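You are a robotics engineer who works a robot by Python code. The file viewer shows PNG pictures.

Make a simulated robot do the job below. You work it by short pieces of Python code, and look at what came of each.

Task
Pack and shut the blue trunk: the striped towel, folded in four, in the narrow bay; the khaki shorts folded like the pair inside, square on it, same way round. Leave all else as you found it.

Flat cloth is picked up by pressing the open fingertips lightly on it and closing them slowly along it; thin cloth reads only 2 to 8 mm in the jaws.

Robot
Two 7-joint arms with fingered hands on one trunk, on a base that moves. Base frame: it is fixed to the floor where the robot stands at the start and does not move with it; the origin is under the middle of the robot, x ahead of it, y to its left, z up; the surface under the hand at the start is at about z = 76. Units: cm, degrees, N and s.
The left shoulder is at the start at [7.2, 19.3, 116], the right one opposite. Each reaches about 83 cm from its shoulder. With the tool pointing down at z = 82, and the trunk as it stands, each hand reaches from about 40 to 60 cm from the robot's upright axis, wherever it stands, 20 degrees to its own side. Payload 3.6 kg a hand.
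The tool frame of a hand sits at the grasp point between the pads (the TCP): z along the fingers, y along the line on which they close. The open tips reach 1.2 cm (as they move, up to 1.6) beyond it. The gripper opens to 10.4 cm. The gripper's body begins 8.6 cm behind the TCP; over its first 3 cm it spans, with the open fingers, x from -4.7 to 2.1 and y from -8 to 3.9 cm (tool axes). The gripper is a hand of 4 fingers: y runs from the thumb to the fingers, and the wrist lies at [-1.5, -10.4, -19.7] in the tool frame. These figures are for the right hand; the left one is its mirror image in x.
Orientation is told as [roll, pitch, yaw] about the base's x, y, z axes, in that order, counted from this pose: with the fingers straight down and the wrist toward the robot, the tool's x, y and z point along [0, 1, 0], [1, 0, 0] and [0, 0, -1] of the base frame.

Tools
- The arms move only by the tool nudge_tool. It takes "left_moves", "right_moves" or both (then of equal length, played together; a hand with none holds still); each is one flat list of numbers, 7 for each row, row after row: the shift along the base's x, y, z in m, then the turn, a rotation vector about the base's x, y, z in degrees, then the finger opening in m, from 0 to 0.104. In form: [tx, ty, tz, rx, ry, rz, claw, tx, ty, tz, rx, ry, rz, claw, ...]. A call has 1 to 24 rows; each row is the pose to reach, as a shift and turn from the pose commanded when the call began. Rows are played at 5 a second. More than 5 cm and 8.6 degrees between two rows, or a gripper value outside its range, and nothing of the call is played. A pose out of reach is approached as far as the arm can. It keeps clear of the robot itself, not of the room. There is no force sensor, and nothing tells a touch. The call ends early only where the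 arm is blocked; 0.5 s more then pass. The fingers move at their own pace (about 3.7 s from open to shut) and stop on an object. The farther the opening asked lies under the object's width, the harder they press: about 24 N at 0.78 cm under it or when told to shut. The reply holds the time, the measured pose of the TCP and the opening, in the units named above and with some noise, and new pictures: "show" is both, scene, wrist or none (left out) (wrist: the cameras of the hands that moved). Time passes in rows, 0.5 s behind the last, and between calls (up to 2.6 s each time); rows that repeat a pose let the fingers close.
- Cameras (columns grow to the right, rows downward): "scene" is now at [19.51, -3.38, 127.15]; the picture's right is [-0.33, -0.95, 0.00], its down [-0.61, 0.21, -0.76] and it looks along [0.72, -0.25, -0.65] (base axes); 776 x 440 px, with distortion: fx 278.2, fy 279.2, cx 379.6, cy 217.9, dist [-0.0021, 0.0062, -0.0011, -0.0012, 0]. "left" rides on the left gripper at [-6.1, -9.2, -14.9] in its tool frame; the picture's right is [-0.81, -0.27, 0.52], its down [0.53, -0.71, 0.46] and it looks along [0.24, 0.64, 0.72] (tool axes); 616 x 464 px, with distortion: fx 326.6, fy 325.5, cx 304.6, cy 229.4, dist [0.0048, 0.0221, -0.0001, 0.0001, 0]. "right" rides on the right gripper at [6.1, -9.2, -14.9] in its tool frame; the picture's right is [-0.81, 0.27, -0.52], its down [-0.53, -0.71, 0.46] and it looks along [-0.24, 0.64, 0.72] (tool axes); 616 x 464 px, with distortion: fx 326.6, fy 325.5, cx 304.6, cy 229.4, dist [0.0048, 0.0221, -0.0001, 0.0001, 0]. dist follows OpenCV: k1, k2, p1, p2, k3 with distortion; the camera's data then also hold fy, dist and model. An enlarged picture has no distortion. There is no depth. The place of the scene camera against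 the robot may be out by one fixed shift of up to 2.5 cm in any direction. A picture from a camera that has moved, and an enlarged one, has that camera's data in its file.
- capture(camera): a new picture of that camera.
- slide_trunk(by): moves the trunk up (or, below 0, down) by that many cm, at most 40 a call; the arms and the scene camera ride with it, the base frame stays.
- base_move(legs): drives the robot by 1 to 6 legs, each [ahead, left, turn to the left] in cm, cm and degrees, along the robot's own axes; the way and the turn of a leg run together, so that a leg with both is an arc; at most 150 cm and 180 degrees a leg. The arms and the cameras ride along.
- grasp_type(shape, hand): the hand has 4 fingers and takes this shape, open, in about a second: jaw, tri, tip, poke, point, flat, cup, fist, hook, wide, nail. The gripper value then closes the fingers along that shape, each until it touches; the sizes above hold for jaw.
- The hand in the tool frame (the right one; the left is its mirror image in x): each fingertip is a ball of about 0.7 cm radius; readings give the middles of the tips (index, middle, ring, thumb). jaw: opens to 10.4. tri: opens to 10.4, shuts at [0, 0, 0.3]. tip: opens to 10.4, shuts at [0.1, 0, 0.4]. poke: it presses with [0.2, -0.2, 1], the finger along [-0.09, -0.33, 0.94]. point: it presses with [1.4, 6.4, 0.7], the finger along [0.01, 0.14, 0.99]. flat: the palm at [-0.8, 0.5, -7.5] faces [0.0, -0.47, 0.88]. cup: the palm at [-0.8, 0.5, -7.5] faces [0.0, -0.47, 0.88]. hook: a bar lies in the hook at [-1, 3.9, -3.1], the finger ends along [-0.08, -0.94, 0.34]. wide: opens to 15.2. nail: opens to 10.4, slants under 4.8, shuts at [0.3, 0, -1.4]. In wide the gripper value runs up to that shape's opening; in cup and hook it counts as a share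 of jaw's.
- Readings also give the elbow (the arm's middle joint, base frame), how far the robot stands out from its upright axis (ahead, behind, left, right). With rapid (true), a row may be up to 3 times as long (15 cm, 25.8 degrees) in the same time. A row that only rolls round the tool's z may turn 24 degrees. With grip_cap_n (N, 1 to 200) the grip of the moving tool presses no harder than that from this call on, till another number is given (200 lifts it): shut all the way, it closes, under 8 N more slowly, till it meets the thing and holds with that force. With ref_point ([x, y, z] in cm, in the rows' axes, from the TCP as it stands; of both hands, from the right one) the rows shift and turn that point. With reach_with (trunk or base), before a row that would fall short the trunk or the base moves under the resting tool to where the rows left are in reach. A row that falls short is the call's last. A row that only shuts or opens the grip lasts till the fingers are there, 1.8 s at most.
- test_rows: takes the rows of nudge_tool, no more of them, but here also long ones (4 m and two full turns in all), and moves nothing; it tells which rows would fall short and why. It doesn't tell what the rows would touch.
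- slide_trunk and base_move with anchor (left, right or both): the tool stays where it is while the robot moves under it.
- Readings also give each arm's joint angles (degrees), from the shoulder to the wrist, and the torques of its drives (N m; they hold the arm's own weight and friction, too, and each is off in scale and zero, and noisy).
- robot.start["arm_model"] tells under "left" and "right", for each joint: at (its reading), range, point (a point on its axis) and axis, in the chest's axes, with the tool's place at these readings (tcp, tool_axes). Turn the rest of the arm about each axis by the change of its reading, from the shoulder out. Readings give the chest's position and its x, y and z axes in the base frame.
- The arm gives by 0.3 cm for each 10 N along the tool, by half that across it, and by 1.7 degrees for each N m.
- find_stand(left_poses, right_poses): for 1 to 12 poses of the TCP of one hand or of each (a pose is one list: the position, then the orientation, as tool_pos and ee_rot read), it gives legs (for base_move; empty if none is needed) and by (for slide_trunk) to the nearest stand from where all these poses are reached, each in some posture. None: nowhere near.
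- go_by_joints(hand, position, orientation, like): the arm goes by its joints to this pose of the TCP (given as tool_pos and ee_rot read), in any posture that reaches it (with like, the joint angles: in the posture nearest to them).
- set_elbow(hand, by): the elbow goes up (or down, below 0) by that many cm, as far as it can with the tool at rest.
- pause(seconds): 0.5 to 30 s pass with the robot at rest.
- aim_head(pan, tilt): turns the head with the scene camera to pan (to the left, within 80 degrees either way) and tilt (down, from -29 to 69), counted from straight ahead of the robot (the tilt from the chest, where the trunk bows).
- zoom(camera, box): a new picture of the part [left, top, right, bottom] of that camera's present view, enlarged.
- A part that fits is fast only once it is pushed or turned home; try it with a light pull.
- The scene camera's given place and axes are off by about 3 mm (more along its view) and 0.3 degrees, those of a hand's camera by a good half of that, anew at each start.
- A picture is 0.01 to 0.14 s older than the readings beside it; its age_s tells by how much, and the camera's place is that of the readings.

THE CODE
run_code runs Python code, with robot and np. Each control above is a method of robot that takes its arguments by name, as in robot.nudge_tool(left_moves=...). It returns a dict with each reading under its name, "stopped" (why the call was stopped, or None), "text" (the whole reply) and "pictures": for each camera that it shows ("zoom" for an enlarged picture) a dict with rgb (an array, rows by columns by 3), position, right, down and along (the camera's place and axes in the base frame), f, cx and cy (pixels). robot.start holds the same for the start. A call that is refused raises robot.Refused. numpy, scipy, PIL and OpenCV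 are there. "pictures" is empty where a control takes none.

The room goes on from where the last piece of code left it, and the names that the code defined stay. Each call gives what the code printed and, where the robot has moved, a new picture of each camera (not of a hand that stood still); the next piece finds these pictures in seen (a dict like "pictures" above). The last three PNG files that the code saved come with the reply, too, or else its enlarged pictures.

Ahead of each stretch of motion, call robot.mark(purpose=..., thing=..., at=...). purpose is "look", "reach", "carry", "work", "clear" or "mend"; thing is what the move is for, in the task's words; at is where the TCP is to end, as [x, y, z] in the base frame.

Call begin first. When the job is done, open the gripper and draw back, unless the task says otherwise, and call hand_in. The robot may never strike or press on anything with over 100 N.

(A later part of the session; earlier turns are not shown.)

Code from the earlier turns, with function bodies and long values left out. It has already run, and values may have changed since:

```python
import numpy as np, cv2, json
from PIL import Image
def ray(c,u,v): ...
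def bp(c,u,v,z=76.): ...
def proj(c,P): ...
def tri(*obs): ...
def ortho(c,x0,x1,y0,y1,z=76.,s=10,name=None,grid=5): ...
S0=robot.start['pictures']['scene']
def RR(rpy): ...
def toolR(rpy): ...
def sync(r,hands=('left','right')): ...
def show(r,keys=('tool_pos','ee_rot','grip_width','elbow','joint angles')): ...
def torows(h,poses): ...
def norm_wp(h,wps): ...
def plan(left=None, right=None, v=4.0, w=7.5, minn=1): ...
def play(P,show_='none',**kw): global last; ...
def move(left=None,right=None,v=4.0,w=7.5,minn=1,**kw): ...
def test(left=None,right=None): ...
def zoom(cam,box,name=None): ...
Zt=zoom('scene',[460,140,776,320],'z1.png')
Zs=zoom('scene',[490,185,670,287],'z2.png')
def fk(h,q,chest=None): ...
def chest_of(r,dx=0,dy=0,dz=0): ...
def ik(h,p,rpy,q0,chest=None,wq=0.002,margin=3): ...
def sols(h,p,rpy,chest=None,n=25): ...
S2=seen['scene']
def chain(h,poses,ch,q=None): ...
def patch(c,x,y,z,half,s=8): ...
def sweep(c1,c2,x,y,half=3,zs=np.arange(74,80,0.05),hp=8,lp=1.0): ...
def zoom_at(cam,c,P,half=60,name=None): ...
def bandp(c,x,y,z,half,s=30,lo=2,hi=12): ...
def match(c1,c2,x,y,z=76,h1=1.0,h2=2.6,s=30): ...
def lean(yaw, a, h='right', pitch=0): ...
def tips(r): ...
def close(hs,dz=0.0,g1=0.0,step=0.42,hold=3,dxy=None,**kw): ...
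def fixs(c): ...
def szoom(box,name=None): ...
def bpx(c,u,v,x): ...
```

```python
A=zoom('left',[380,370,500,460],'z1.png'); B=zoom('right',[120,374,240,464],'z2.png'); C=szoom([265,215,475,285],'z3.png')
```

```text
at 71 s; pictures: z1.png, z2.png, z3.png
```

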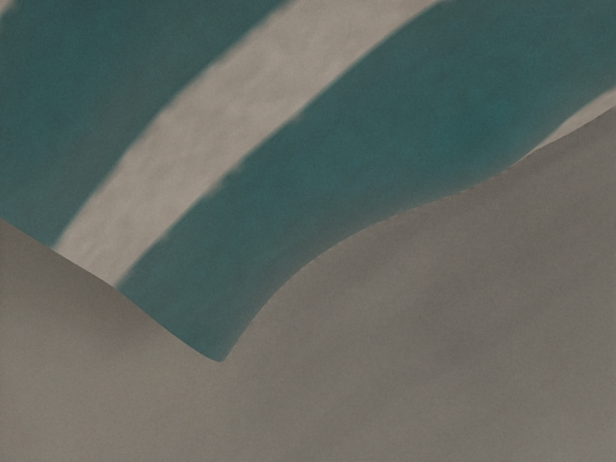

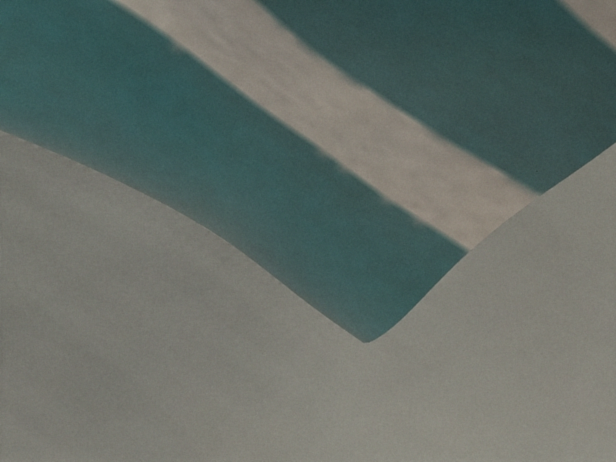

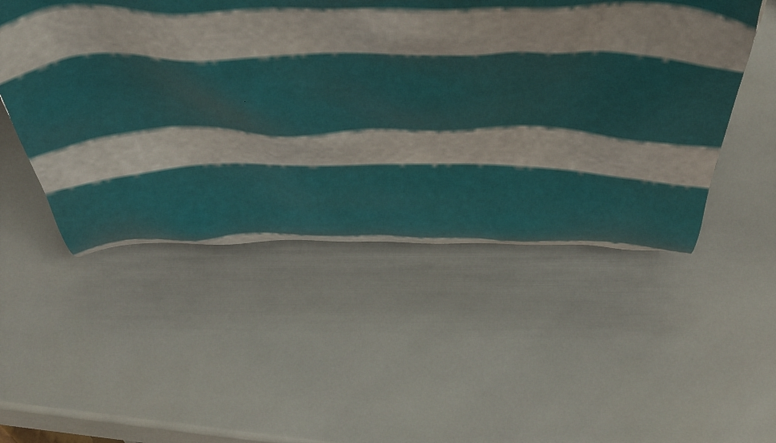

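```python
def both(seq,yl,yr):
    return [([x,yl,z],[0,p,0],g) for x,z,p,g in seq],[([x,yr,z],[0,p,0],g) for x,z,p,g in seq]
Lw,Rw=both([(47,101.3,0,0),(51,99,-3,0),(55,96,-5,0),(70.5,80.8,0,0),(72.6,78.3,0,0)],26.4,1.4)
r=move(Lw,Rw,v=[1.3,1.5,1.6,2,1.2])
Z=szoom([260,130,500,270],'z1.png')
ortho(Z,44,82,-8,36,z=76.6,s=20,name='o1.png',grid=2)
```

```text
t 77.6 stopped: None
  left [72.54, 26.34, 78.36] [-0.1, -0.3, 0.0] 0.0 [36.1, 40.3, 101.2] [86.5, 21.9, -61.4, 59.3, 35.2, -55.6, 38.0]
  right [72.52, 1.37, 78.32] [0.1, -0.1, -0.1] 0.56 [38.0, -15.1, 103.7] [93.8, 19.4, -77.3, 57.5, 40.7, -53.0, 48.7]
  base [2.64, 11.72, 0.0] chest [8.34, 11.72, 116.96] trunk [-39.3, 14.3] out [75.0, 26.0, 36.0, 34.0]
at 78 s; pictures: scene, right, left, z1.png, o1.png
```

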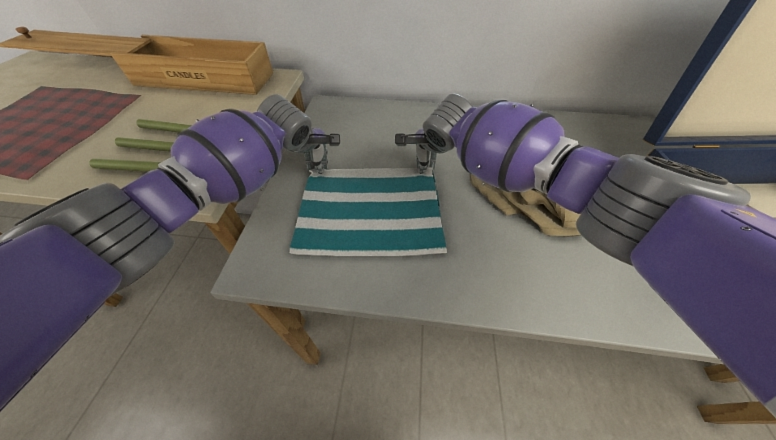

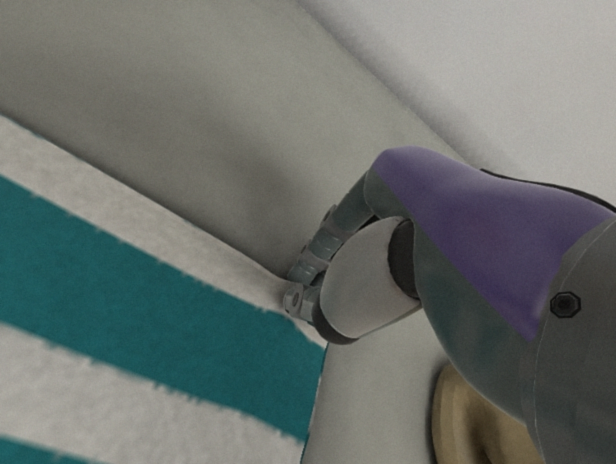

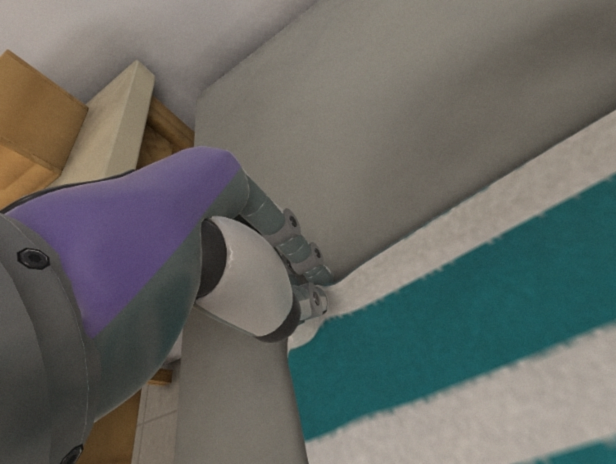

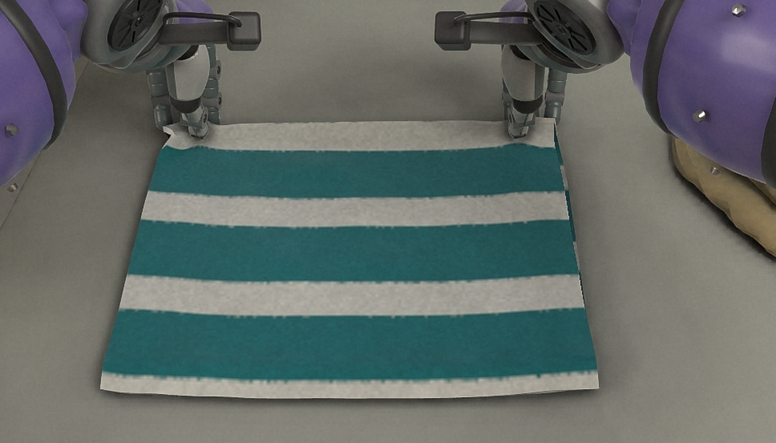

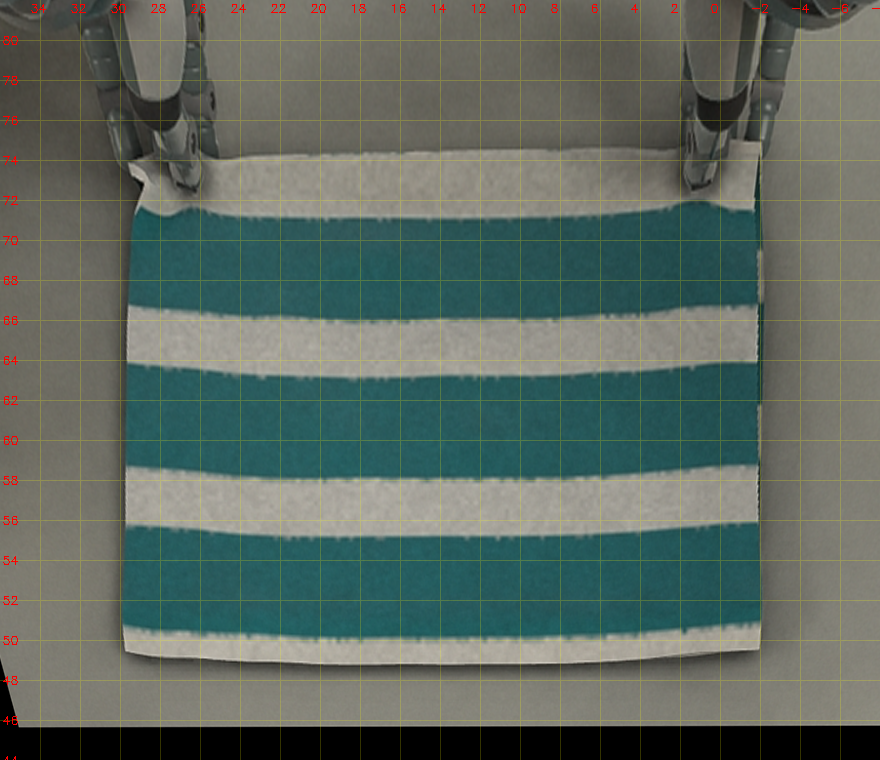

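```python
robot.mark(purpose='clear',thing='striped towel',at=[73,14,82])
r=move([([73.3,26.4,78.4],None,3.0),([73.3,26.4,82],None,3.5)],[([73.3,1.4,78.4],None,3.0),([73.3,1.4,82],None,3.5)],v=[0.15,1.8])
Lw=[([47,16,86],[0,0,-88],4.6)];Rw=[([62.5,12,86],[0,0,88],4.6)]
t=test(Lw,Rw)
if 'every row' in t['text']:
    robot.mark(purpose='reach',thing='striped towel',at=[68.5,13.85,77.6])
    r=move(Lw,Rw)
    last=robot.base_move(legs=[[6,0,0]]); sync(last); show(last)
```

```text
t 79.5 stopped: None
  left [73.28, 26.39, 82.0] [0.1, 0.1, 0.0] 3.22 [36.9, 40.7, 103.1] [90.4, 22.6, -61.9, 60.6, 38.3, -59.4, 37.1]
  right [73.27, 1.37, 81.96] [0.1, -0.2, -0.1] 3.33 [38.5, -15.5, 105.3] [96.7, 20.0, -75.7, 59.3, 42.7, -56.8, 46.9]
  base [2.64, 11.72, 0.0] chest [8.36, 11.72, 116.95] trunk [-39.3, 14.3] out [76.0, 26.0, 37.0, 35.0]
every row is in reach
left fingertips at the last pose, as now bent (base frame): [[46.5, 13.6, 85.6], [48.2, 13.5, 85.6], [49.9, 13.6, 86.0], [46.9, 18.5, 85.7]]
right fingertips at the last pose, as now bent (base frame): [[62.0, 14.5, 85.6], [63.7, 14.4, 85.6], [65.4, 14.4, 86.0], [62.4, 9.5, 85.7]]
t 82.5 stopped: None
  left [46.92, 16.05, 86.01] [0.0, 0.1, -88.0] 4.4 [31.41, 50.1, 103.3] [85.4, 42.3, -66.5, 109.1, 85.1, -64.8, -30.9]
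  right [62.51, 11.97, 85.99] [-0.2, -0.2, 87.9] 4.45 [39.1, -14.1, 106.1] [97.9, 17.2, -68.8, 58.9, 95.2, -68.6, -55.6]
  base [2.64, 11.72, 0.0] chest [8.36, 11.73, 116.95] trunk [-39.3, 14.3] out [66.0, 26.0, 46.0, 34.0]
t 84.0 stopped: None
  left [52.88, 16.07, 86.01] [0.0, 0.1, -88.0] 4.4 [37.4, 50.1, 103.3] [85.4, 42.3, -66.5, 109.0, 85.2, -64.8, -30.9]
  right [68.39, 11.99, 86.01] [-0.2, -0.2, 87.8] 4.45 [45.0, -14.1, 106.1] [97.9, 17.2, -68.8, 59.0, 95.2, -68.5, -55.5]
  base [8.93, 11.99, 0.1] chest [14.25, 11.74, 116.95] trunk [-39.3, 14.3] out [66.0, 26.0, 46.0, 34.0]
at 84 s; pictures: scene, right, left
```

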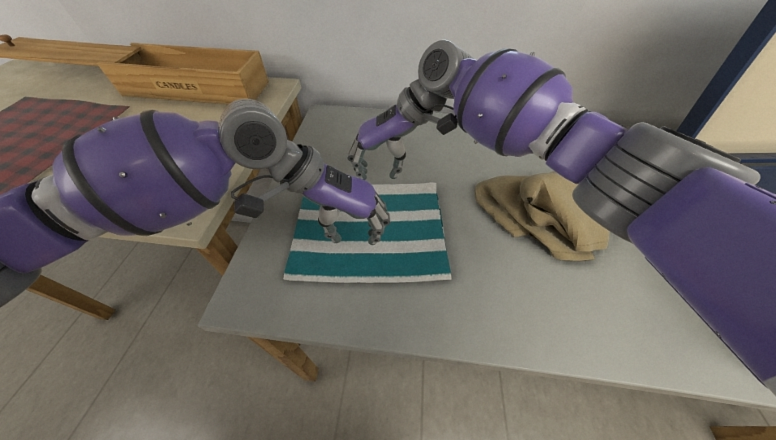

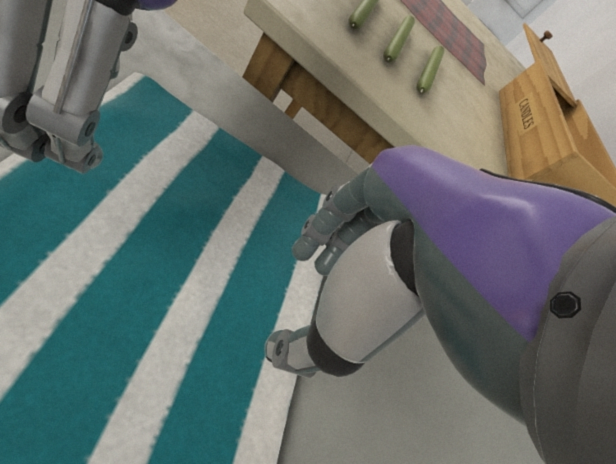

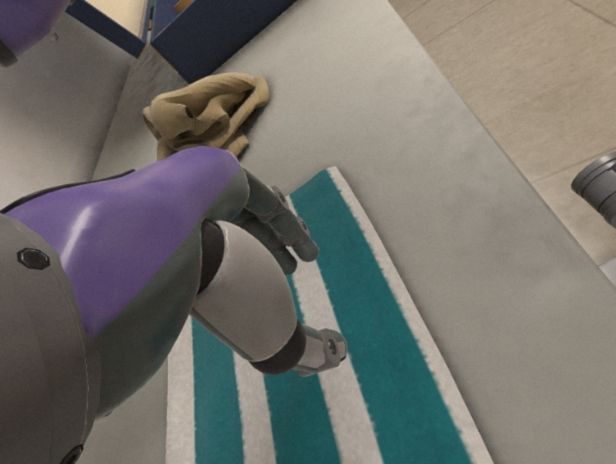

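```python
L8=seen['left'];R8=seen['right'];S8=fixs(seen['scene'])
print('right near',bp(L8,335,167,76.6),'left near',bp(R8,137,72,76.6),'left far',bp(R8,321,195,76.9))
print('scene',[bp(S8,u,v,76.6).round(1) for u,v in [(284,280),(451,280),(436,184)]])
print('knee',[bp(L8,573,185,z).round(1) for z in (40,50,60,70)])
yc=13.85
robot.mark(purpose='work',thing='striped towel',at=[68.8,yc,77.6])
r=move([([53,yc,79.5],[0,0,-90],4.6),([53,yc,77.6],None,4.6)],[([68.8,yc,79.5],[0,0,90],4.6),([68.8,yc,77.6],None,4.6)],v=[2.3,0.7]);tips(r)
```

```text
right near [49.71245037 -1.80453749 76.6       ] left near [49.57783324 30.20909622 76.6       ] left far [71.40705227 29.78804834 76.9       ]
scene [array([49.5, 29.6, 76.6]), array([49.6, -1.9, 76.6]), array([74.9, -2.2, 76.6])]
knee [array([20.1, -5.1, 40. ]), array([24.4, -0.2, 50. ]), array([28.8,  4.8, 60. ]), array([33.1,  9.7, 70. ])]
t 85.7 stopped: None
  left [53.02, 13.83, 77.81] [0.2, 0.0, -90.0] 4.42 [37.0, 47.3, 99.4] [78.5, 36.3, -70.2, 99.6, 79.9, -58.6, -38.7]
  right [68.8, 13.84, 77.77] [-0.1, 0.1, 90.2] 4.48 [44.7, -8.6, 103.2] [92.7, 7.0, -67.9, 39.9, 94.3, -65.4, -70.3]
  base [8.95, 11.99, 0.1] chest [14.22, 11.73, 116.97] trunk [-39.3, 14.3] out [66.0, 26.0, 43.0, 28.0]
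left [[-0.66, 2.98, 0.39], [1.2, 3.02, 0.37], [2.86, 2.95, 0.03], [-0.01, -3.13, 0.34]] [10.87, 1.77, 4.85, 2.44, -0.12, 0.39, -0.06]
right [[0.6, 3.0, 0.39], [-1.11, 2.97, 0.4], [-2.88, 3.03, -0.06], [0.07, -3.05, 0.26]] [15.01, -0.91, 3.2, 1.59, 0.33, 0.21, 0.16]
at 86 s; pictures: scene, right, left
```

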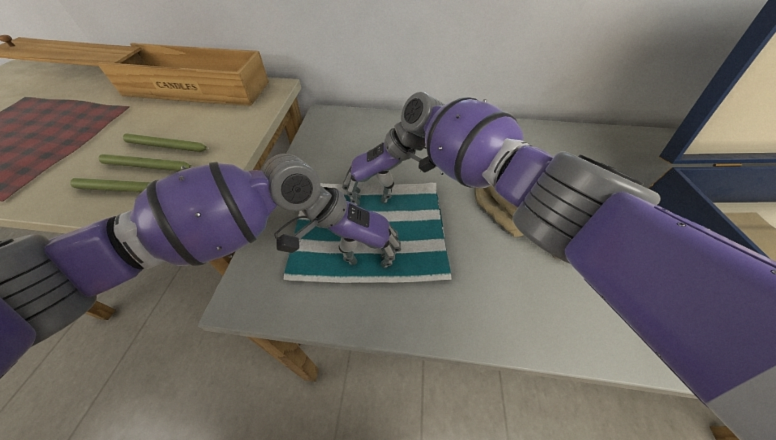

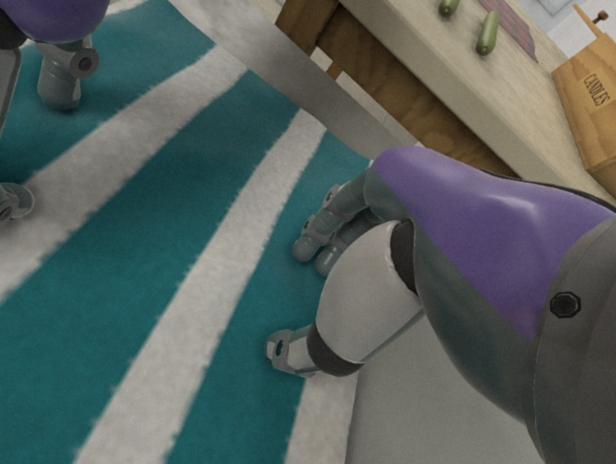

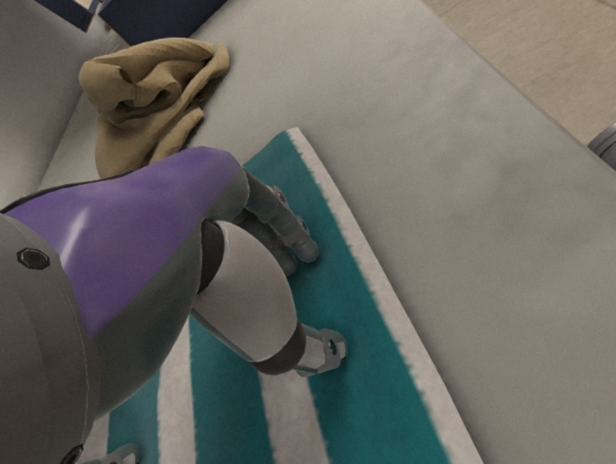

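```python
r=close(['left','right'],hold=3)
r=move([([53,yc,84],None)],[([68.8,yc,84],None)],v=1.3)
Z=szoom([260,130,500,300],'z1.png')
```

```text
t 89.1 stopped: None
  left [53.19, 13.8, 77.88] [0.4, -0.1, -89.9] 0.7 [37.1, 47.3, 99.4] [78.5, 36.2, -70.1, 99.5, 79.9, -58.5, -38.7]
  right [68.71, 13.87, 77.78] [0.0, 0.1, 90.3] 1.04 [44.7, -8.6, 103.2] [92.7, 7.1, -67.9, 40.2, 94.4, -65.4, -70.2]
  base [8.95, 11.99, 0.1] chest [14.22, 11.73, 116.96] trunk [-39.3, 14.3] out [66.0, 26.0, 43.0, 28.0]
left [[-0.76, 1.08, 0.4], [1.15, 1.21, 0.39], [2.8, 0.77, 0.16], [-0.16, -0.55, 0.12]] [9.2, 1.82, 3.21, 2.57, 0.51, -0.56, 0.1]
right [[0.6, 1.29, 0.39], [-1.12, 1.37, 0.33], [-2.67, 0.77, 0.02], [0.14, -0.59, 0.01]] [16.51, 0.71, 2.78, 1.0, -0.01, 0.58, 0.12]
t 90.6 stopped: None
  left [53.07, 13.9, 83.98] [0.1, 0.1, -90.0] 0.56 [38.2, 48.2, 102.1] [84.6, 38.2, -68.5, 105.6, 83.2, -63.7, -32.7]
  right [68.83, 13.83, 83.95] [0.0, 0.3, 90.2] 0.7 [45.4, -11.1, 105.6] [97.5, 11.7, -69.1, 50.8, 95.3, -68.7, -61.0]
  base [8.95, 11.99, 0.1] chest [14.29, 11.74, 116.92] trunk [-39.3, 14.3] out [66.0, 26.0, 44.0, 31.0]
at 91 s; pictures: scene, right, left, z1.png
```

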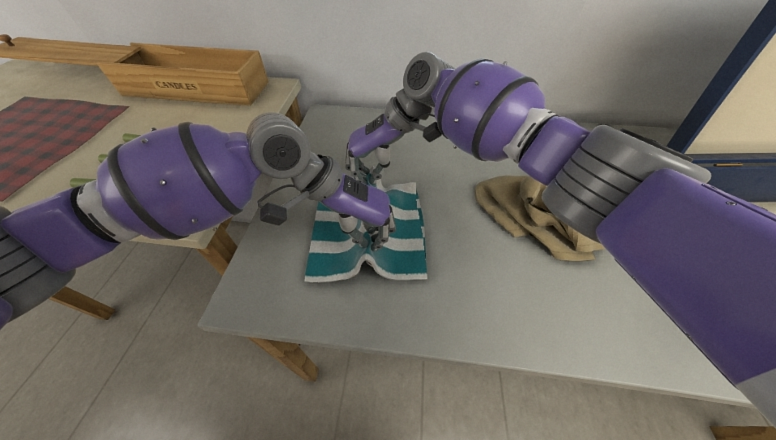

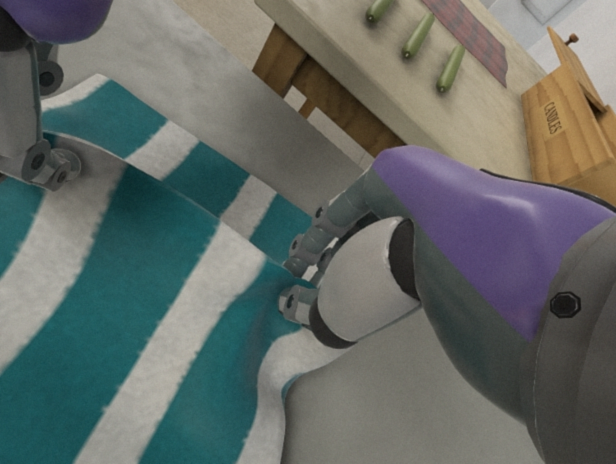

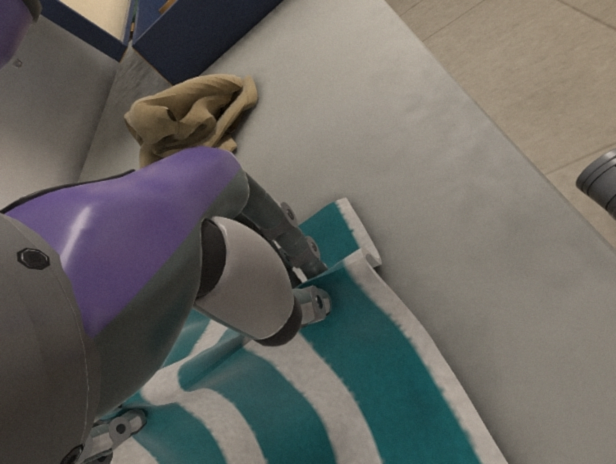

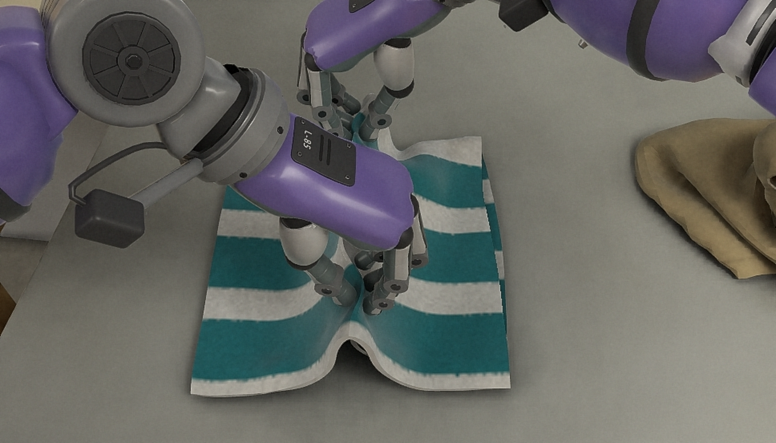

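```python
A=szoom([335,235,405,285],'z1.png'); B=zoom('left',[290,190,430,300],'z2.png'); C=zoom('right',[220,300,380,430],'z3.png')
```

```text
at 91 s; pictures: z1.png, z2.png, z3.png
```

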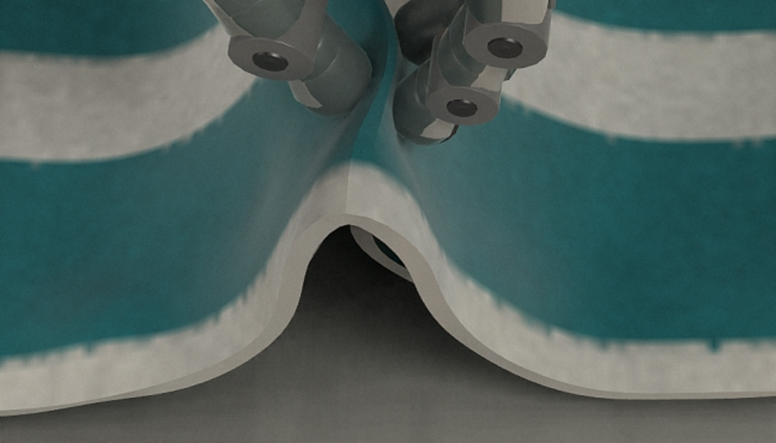

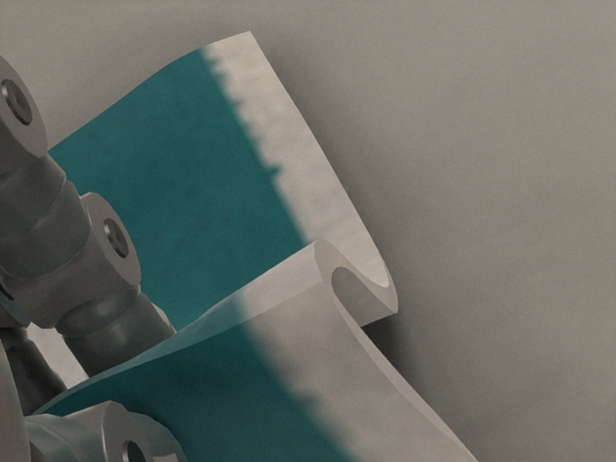

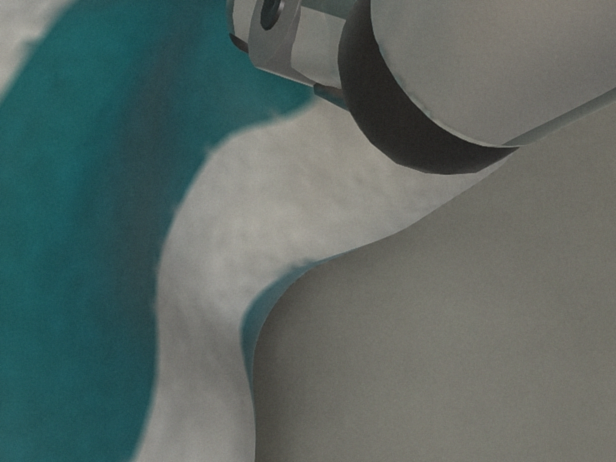

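```python
robot.mark(purpose='carry',thing='striped towel',at=[66,yc,95])
r=move([([52.5,yc,95],None)],[([68.3,yc,95],None)],v=1.8)
Z=szoom([290,100,470,290],'z1.png')
```

```text
t 92.4 stopped: None
  left [52.57, 13.89, 95.03] [0.1, 0.1, -90.0] 0.56 [40.3, 48.4, 106.6] [94.6, 38.4, -61.9, 111.5, 90.9, -73.9, -23.6]
  right [68.37, 13.85, 95.03] [-0.1, 0.2, 90.1] 0.39 [46.4, -13.0, 110.5] [106.5, 15.0, -67.1, 59.8, 97.5, -76.3, -50.4]
  base [8.95, 11.99, 0.1] chest [14.28, 11.74, 116.95] trunk [-39.3, 14.3] out [66.0, 26.0, 44.0, 32.0]
at 93 s; pictures: scene, right, left, z1.png
```

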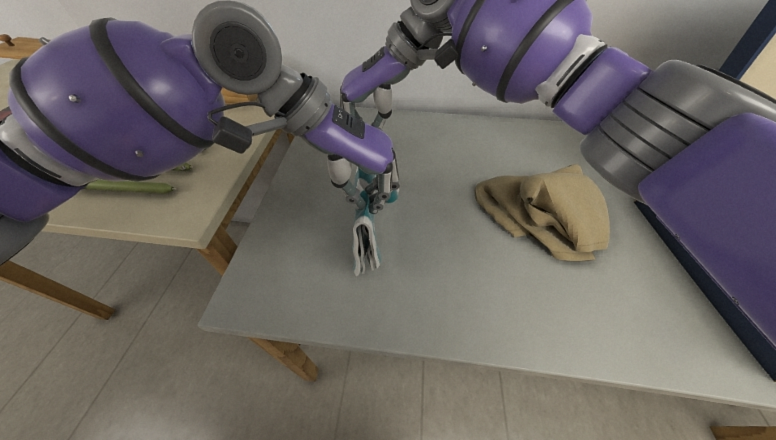

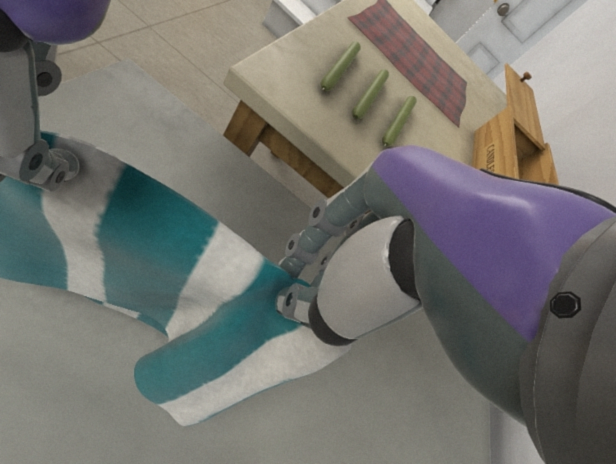

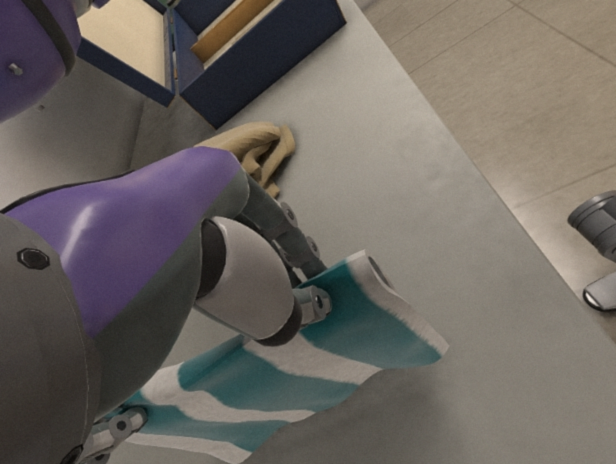

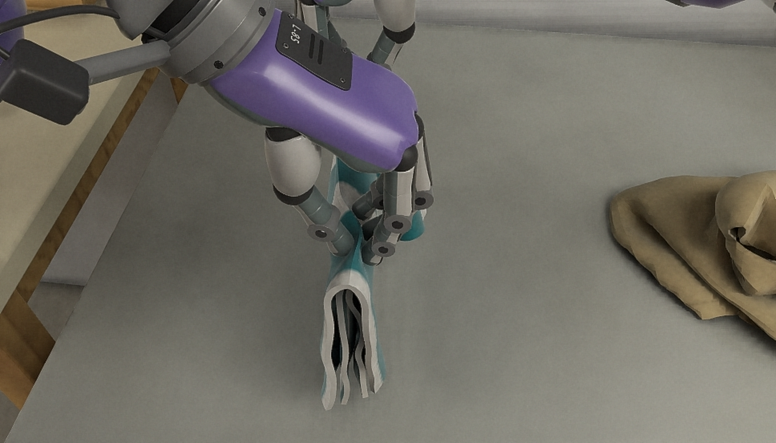

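```python
Lw=[([49,yc,108.5],None)];Rw=[([64.8,yc,107.5],None)]
t=test(Lw,Rw)
if 'every row' in t['text']:
    robot.mark(purpose='carry',thing='striped towel',at=[56,-95,107.5])
    r=move(Lw,Rw,v=2.5)
    last=robot.aim_head(pan=-75,tilt=45)
```

```text
every row is in reach
left fingertips at the last pose, as now bent (base frame): [[48.3, 12.6, 108.1], [50.2, 12.7, 108.1], [51.8, 13.3, 108.4], [48.9, 14.5, 108.4]]
right fingertips at the last pose, as now bent (base frame): [[63.8, 14.9, 107.1], [66.0, 14.7, 107.1], [67.5, 14.2, 107.5], [64.4, 13.2, 107.3]]
t 96.3 stopped: None
  left [48.98, 13.85, 108.5] [0.1, 0.1, -90.0] 0.56 [42.3, 47.8, 113.5] [109.6, 36.8, -54.6, 115.1, 103.6, -83.9, -10.8]
  right [64.8, 13.85, 107.53] [-0.1, 0.2, 90.1] 0.39 [46.6, -14.7, 116.4] [116.9, 18.1, -63.6, 69.5, 102.0, -84.6, -37.6]
  base [8.95, 11.99, 0.1] chest [14.28, 11.74, 117.0] trunk [-39.3, 14.3] out [62.0, 26.0, 44.0, 34.0]
at 98 s; pictures: scene, right, left
```

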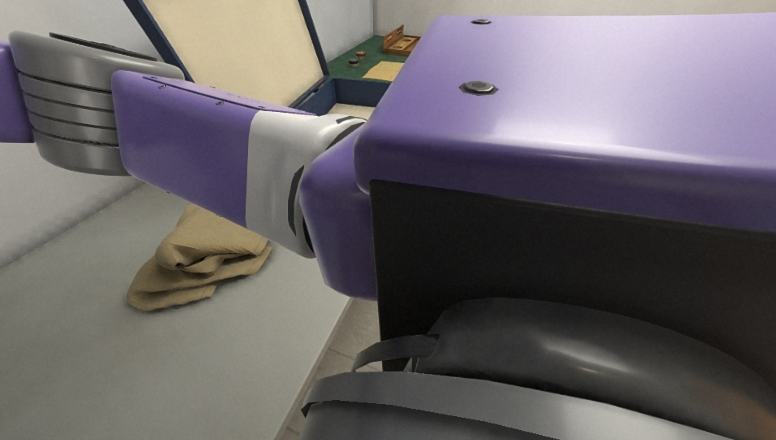

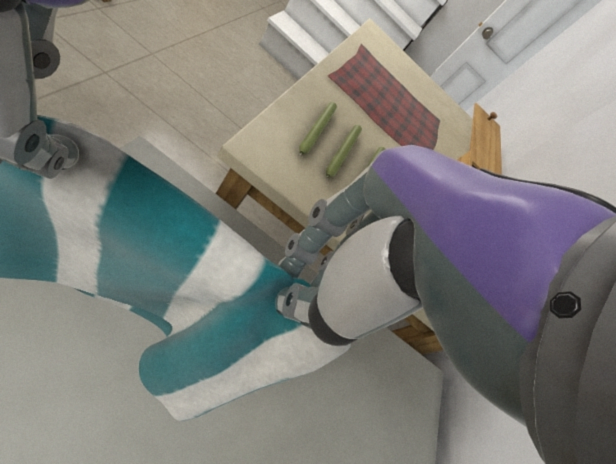

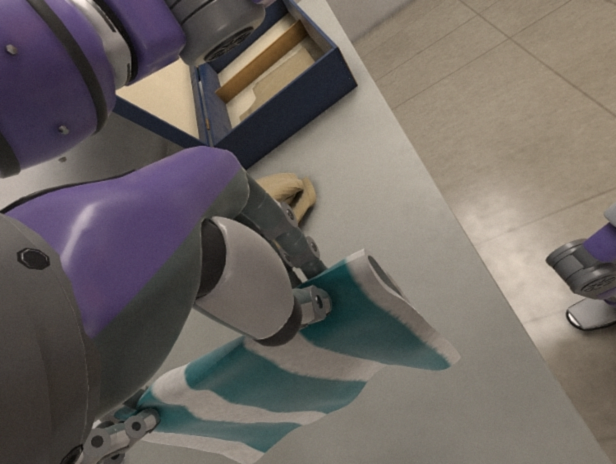

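```python
L9=seen['left'];S9=fixs(seen['scene'])
print([bp(L9,u,v,0).round(0) for u,v in [(615,0),(615,100),(615,200),(500,0),(420,0)]])
S0f=fixs(S0);S2f=fixs(S2)
def bpy(c,u,v,y):
    o,d=ray(c,u,v); return o+d*(y-o[1])/d[1]
for n,uv,y in [('top-left front',(486,16),-47.8),('top-left back',(476,17),-47.8),('bottom-left front',(473,179),-47.8),('bottom-left back',(466,175),-47.8),('top-right',(686,5),-108.0)]:
    print(n,bpy(S0f,*uv,y).round(1))
```

```text
[array([-75., -98.,   0.]), array([-42., -57.,   0.]), array([-16., -25.,   0.]), array([ -61., -145.,    0.]), array([ -43., -196.,    0.])]
top-left front [ 78.6 -47.8 121.5]
top-left back [ 82.  -47.8 121.1]
bottom-left front [ 70.1 -47.8  87. ]
bottom-left back [ 73.3 -47.8  86.4]
top-right [  78.4 -108.   121.6]
at 98 s; pictures: none, as the robot has not moved
```

```python
last=robot.aim_head(pan=0,tilt=55)
last=robot.base_move(legs=[[-9,-107.5,0]]); sync(last); show(last); print(last['text'][-300:])
```

```text
t 109.9 stopped: None
  left [39.19, -96.97, 108.48] [0.1, 0.1, -91.1] 0.56 [33.1, -62.9, 113.5] [109.6, 36.8, -54.6, 115.0, 103.6, -83.9, -10.9]
  right [54.98, -97.28, 107.49] [0.0, 0.2, 89.1] 0.39 [36.2, -125.4, 116.4] [116.9, 18.0, -63.6, 69.3, 102.0, -84.6, -37.7]
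  base [-0.72, -98.3, -0.7] chest [4.4, -98.42, 117.01] trunk [-39.4, 14.2] out [62.0, 26.0, 43.0, 34.0]
2, -125.4, 116.4]
trunk travel left (down, up): [-39.4, 14.2]
robot x, y, heading: [-0.72, -98.3, -0.7]
stands out: [62.0, 26.0, 43.0, 34.0]
chest position: [4.4, -98.42, 117.01]
chest axes: [[0.8768, -0.0151, -0.4806], [0.0174, 0.9998, 0.0003], [0.4806, -0.0086, 0.8769]]
head pan, tilt: [0.1, 55.0]
at 110 s; pictures: scene, right, left
```

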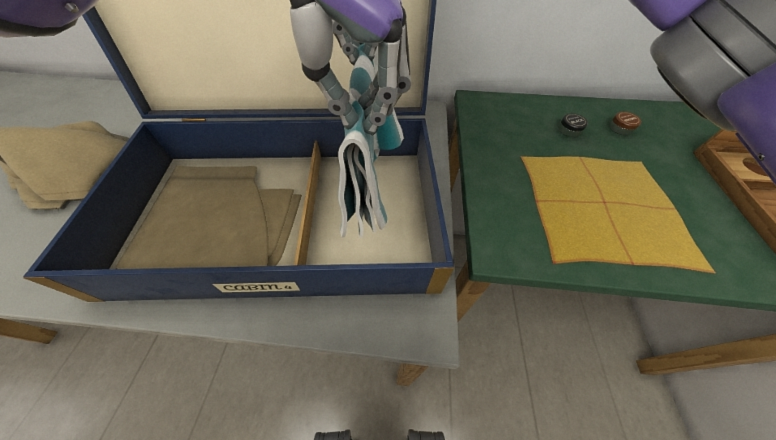

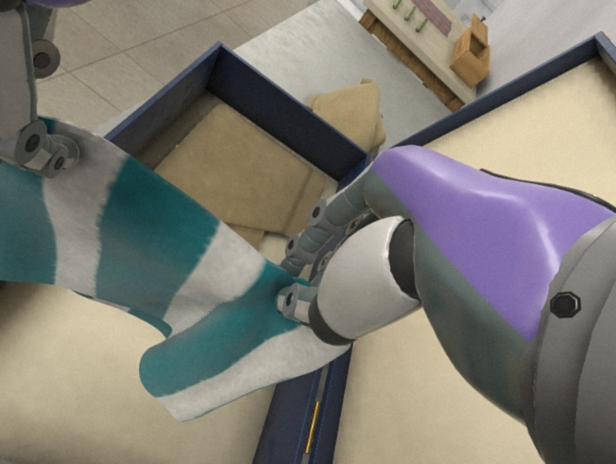

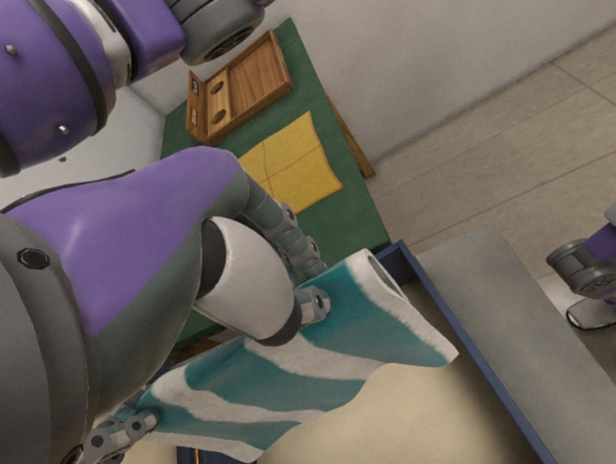

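```python
S10=fixs(seen['scene']);L10=seen['left'];R10=seen['right']
ZA=szoom([90,130,330,285],'z1.png'); ZB=szoom([250,105,490,305],'z2.png'); ZC=zoom('right',[120,30,400,270],'z3.png')
Ztf=fixs(Zt);Zsf=fixs(Zs)
```

```text
at 111 s; pictures: z1.png, z2.png, z3.png
```

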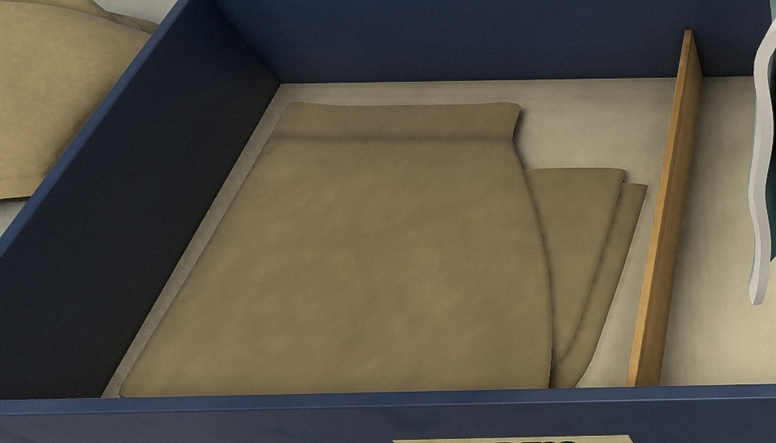

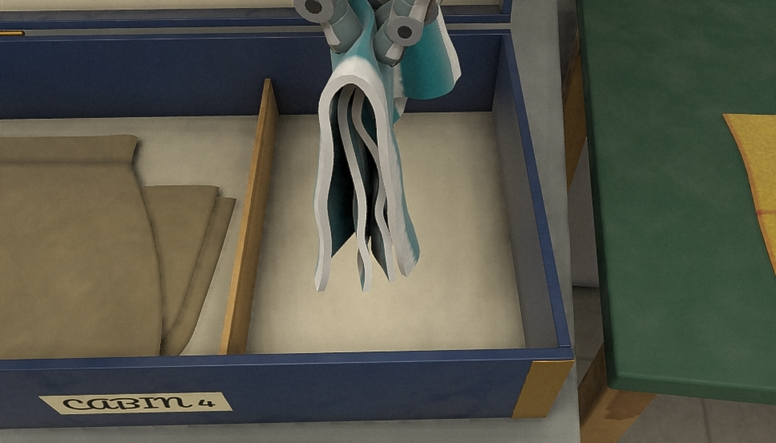

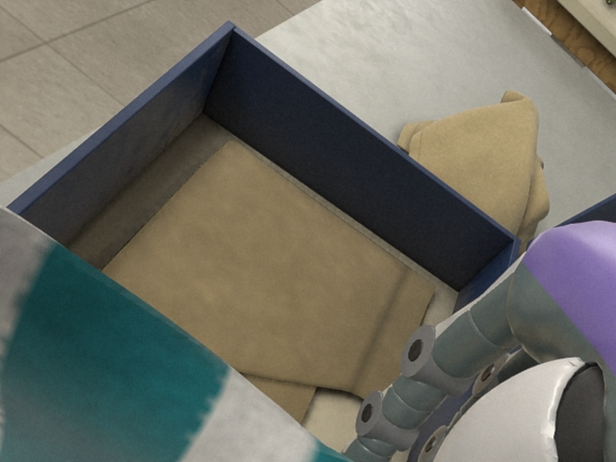

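```python
print('rim near-left outer',tri((S10,24,275),(ZC,229,21),(Ztf,334,358)))
print('rim near-right outer',tri((S10,455,267),(L10,403,240)))
print('rim far-left',tri((S10,141,121),(Ztf,43,102)))
print('rim far-right',tri((ZB,511,31),(Ztf,450,18)))
print('floor far-right',tri((ZB,491,111),(Ztf,407,87)))
print('div far floor left',tri((ZA,675,77),(Ztf,271,121)))
print('div top far',tri((ZA,689,30),(Ztf,290,86)))
print('floor far-left',tri((ZA,281,83),(ZC,459,291)))
print('floor near-left',bp(ZC,204,113,77))
print('waist right',tri((ZA,519,103),(Zsf,221,76)))
print('waist left',tri((ZA,288,102),(ZC,434,290)))
print('hem upper',tri((ZA,625,168),(Zsf,418,112)),'hem lower',tri((ZA,647,184),(Zsf,453,122)))
print('fold left',tri((ZA,119,396),(ZC,231,140)))
print('table near-right',tri((S10,459,369),(L10,493,225)))
a=ortho(ZA,30,72,-88,-44,z=78.3,s=16,grid=2);b=ortho(ZC,30,72,-88,-44,z=78.3,s=16,grid=2)
Image.fromarray(np.hstack([a,b])).save('o1.png')
```

```text
rim near-left outer (array([ 33.73, -48.16,  86.87]), [0.1, 0.23, 0.3])
rim near-right outer (array([  33.69, -110.12,   86.65]), [0.28, 0.28])
rim far-left (array([ 69.28, -47.77,  86.76]), [0.08, 0.08])
rim far-right (array([  69.65, -110.  ,   86.38]), [0.11, 0.11])
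floor far-right (array([  68.93, -109.01,   76.48]), [0.08, 0.08])
div far floor left (array([ 67.78, -82.99,  77.36]), [0.08, 0.08])
div top far (array([ 68.84, -84.84,  81.52]), [0.05, 0.05])
floor far-left (array([ 68.33, -48.91,  76.96]), [0.18, 0.18])
floor near-left [ 34.59567879 -49.00004224  77.        ]
waist right (array([ 65.03, -70.32,  77.26]), [0.04, 0.04])
waist left (array([ 65.38, -51.19,  77.23]), [0.17, 0.17])
hem upper (array([ 57.94, -80.2 ,  76.95]), [0.08, 0.08]) hem lower (array([ 56.64, -82.03,  76.57]), [0.05, 0.05])
fold left (array([ 38.57, -51.52,  78.07]), [0.07, 0.07])
table near-right (array([  21.81, -111.62,   74.18]), [0.14, 0.14])
at 111 s; pictures: o1.png
```

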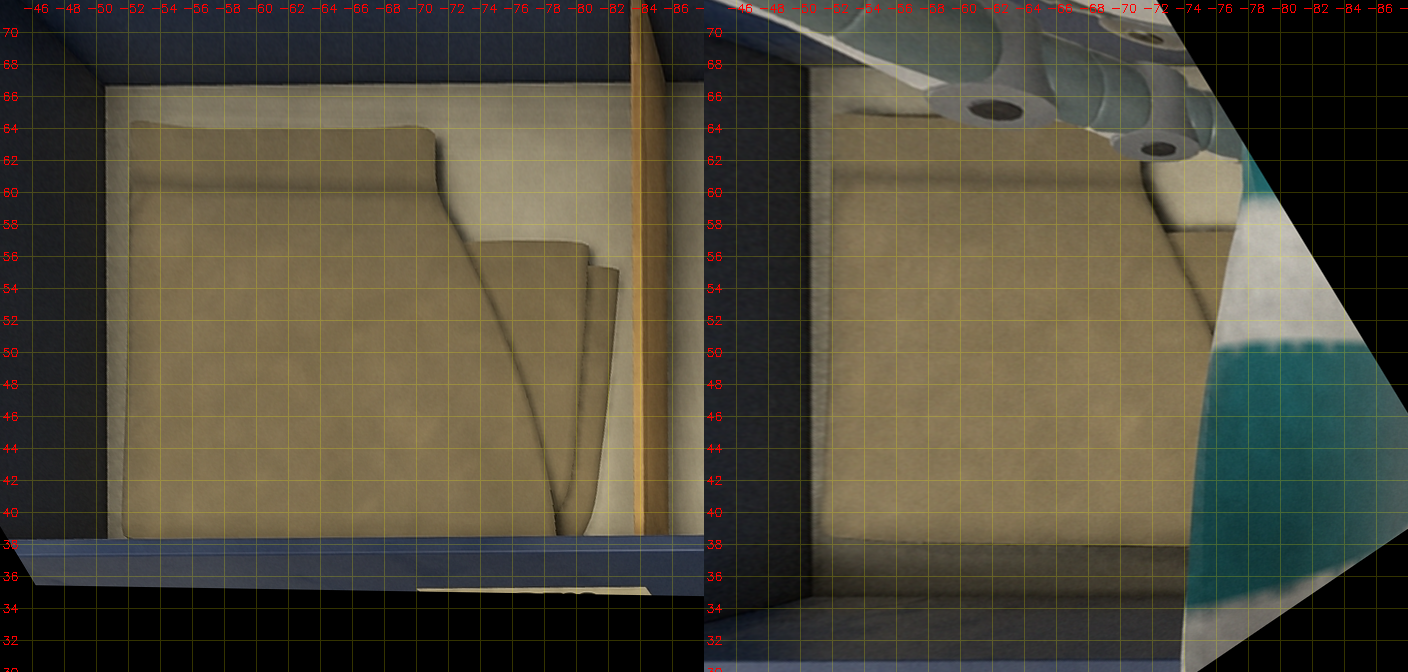

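```python
Lw=[([43.2,-103,101],[0,0,-90]),([43.2,-104.5,95.6],None)];Rw=[([59,-103,99],[0,0,90]),([59,-104.5,93.6],None)]
t=test(Lw+[([43.2,-90.5,79.5],None)],Rw+[([59,-90.5,79.5],None)])
if 'every row' in t['text']:
    robot.mark(purpose='carry',thing='striped towel',at=[59,-90.5,79.5])
    r=move(Lw,Rw,v=[2,1.5])
    Z=szoom([300,90,500,290],'z1.png')
```

```text
every row is in reach
left fingertips at the last pose, as now bent (base frame): [[42.5, -91.7, 79.1], [44.4, -91.7, 79.1], [46.0, -91.1, 79.4], [43.1, -89.9, 79.4]]
right fingertips at the last pose, as now bent (base frame): [[57.9, -89.4, 79.1], [60.2, -89.6, 79.1], [61.7, -90.1, 79.5], [58.6, -91.1, 79.3]]
t 113.3 stopped: None
  left [43.17, -104.5, 95.54] [-0.2, 0.2, -90.2] 0.56 [34.5, -68.3, 107.2] [98.5, 26.1, -66.6, 105.2, 85.7, -72.4, -16.0]
  right [58.95, -104.48, 93.55] [0.2, 0.1, 90.1] 0.39 [34.8, -127.7, 109.8] [104.1, 22.6, -65.5, 60.1, 100.2, -79.3, -58.6]
  base [-0.72, -98.29, -0.7] chest [4.4, -98.39, 117.1] trunk [-39.4, 14.2] out [67.0, 26.0, 37.0, 36.0]
at 113 s; pictures: scene, right, left, z1.png
```

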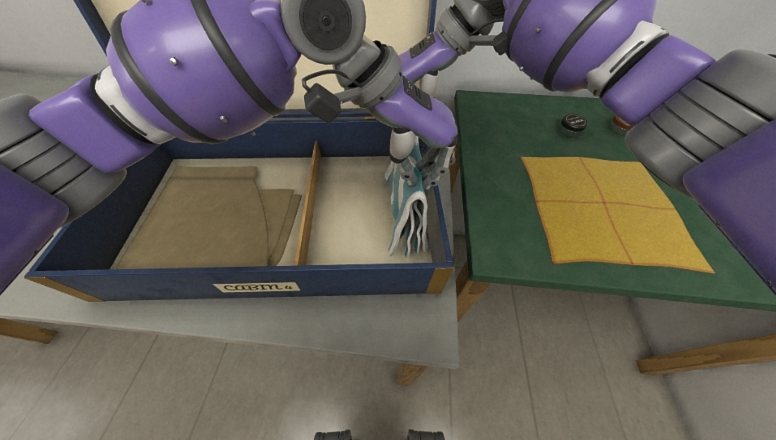

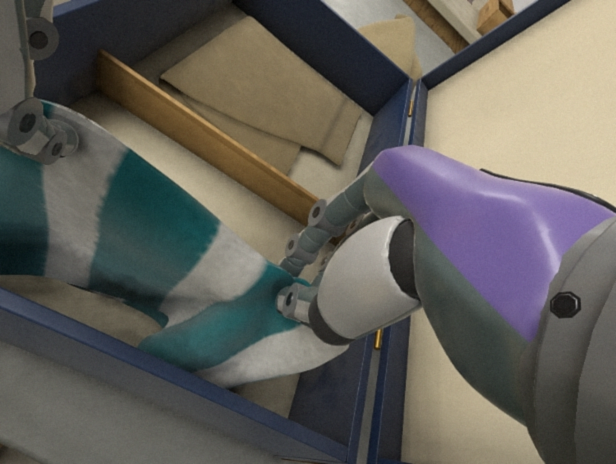

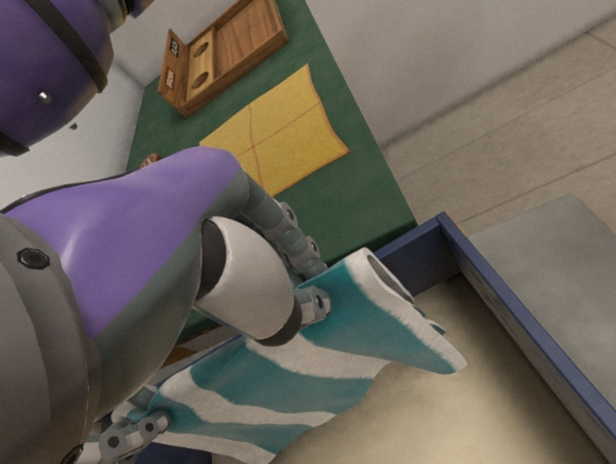

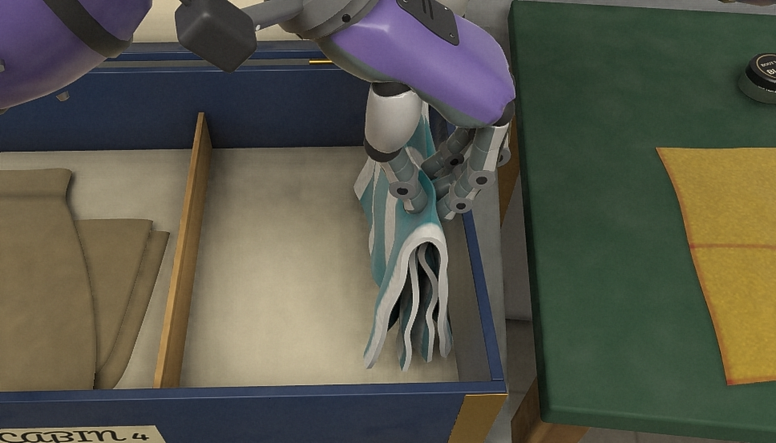

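```python
L11=seen['left']
print(tri((Z,368,369),(L11,463,369)))
print(tri((Z,355,187),(L11,275,457)))
for uv in [(368,369),(405,370),(428,362),(446,355)]: print(bpx(Z,*uv,40).round(1))
```

```text
(array([  39.21, -101.09,   79.62]), [0.24, 0.24])
(array([  56.28, -100.49,   82.86]), [0.24, 0.24])
[  40.  -101.4   78.2]
[  40.  -104.5   77.9]
[  40.  -106.3   79.3]
[  40.  -107.6   80.5]
at 113 s; pictures: none, as the robot has not moved
```

```python
seq=[(-107.5,93.8,93.2),(-104.5,92.7,92.4),(-101.5,91.2,91.0),(-91.5,81.4,81.4),(-90.2,80,80)]
r=move([([43.2,y,zl],None) for y,zl,zr in seq],[([59.1,y,zr],None) for y,zl,zr in seq],v=[1.2,1.1,1.2,1.5,1.0])
Z=szoom([280,110,480,290],'z1.png')
```

```text
t 118.5 stopped: None
  left [43.22, -90.15, 80.07] [-0.1, 0.1, -90.2] 0.56 [25.4, -58.4, 102.1] [79.1, 47.4, -67.8, 104.0, 88.0, -59.7, -44.5]
  right [59.04, -90.16, 80.08] [0.1, 0.1, 90.1] 0.39 [35.1, -112.8, 106.0] [98.2, -4.8, -73.5, 28.0, 99.6, -64.0, -70.3]
  base [-0.72, -98.29, -0.7] chest [4.41, -98.41, 116.99] trunk [-39.4, 14.2] out [66.0, 26.0, 48.0, 26.0]
at 118 s; pictures: scene, right, left, z1.png
```

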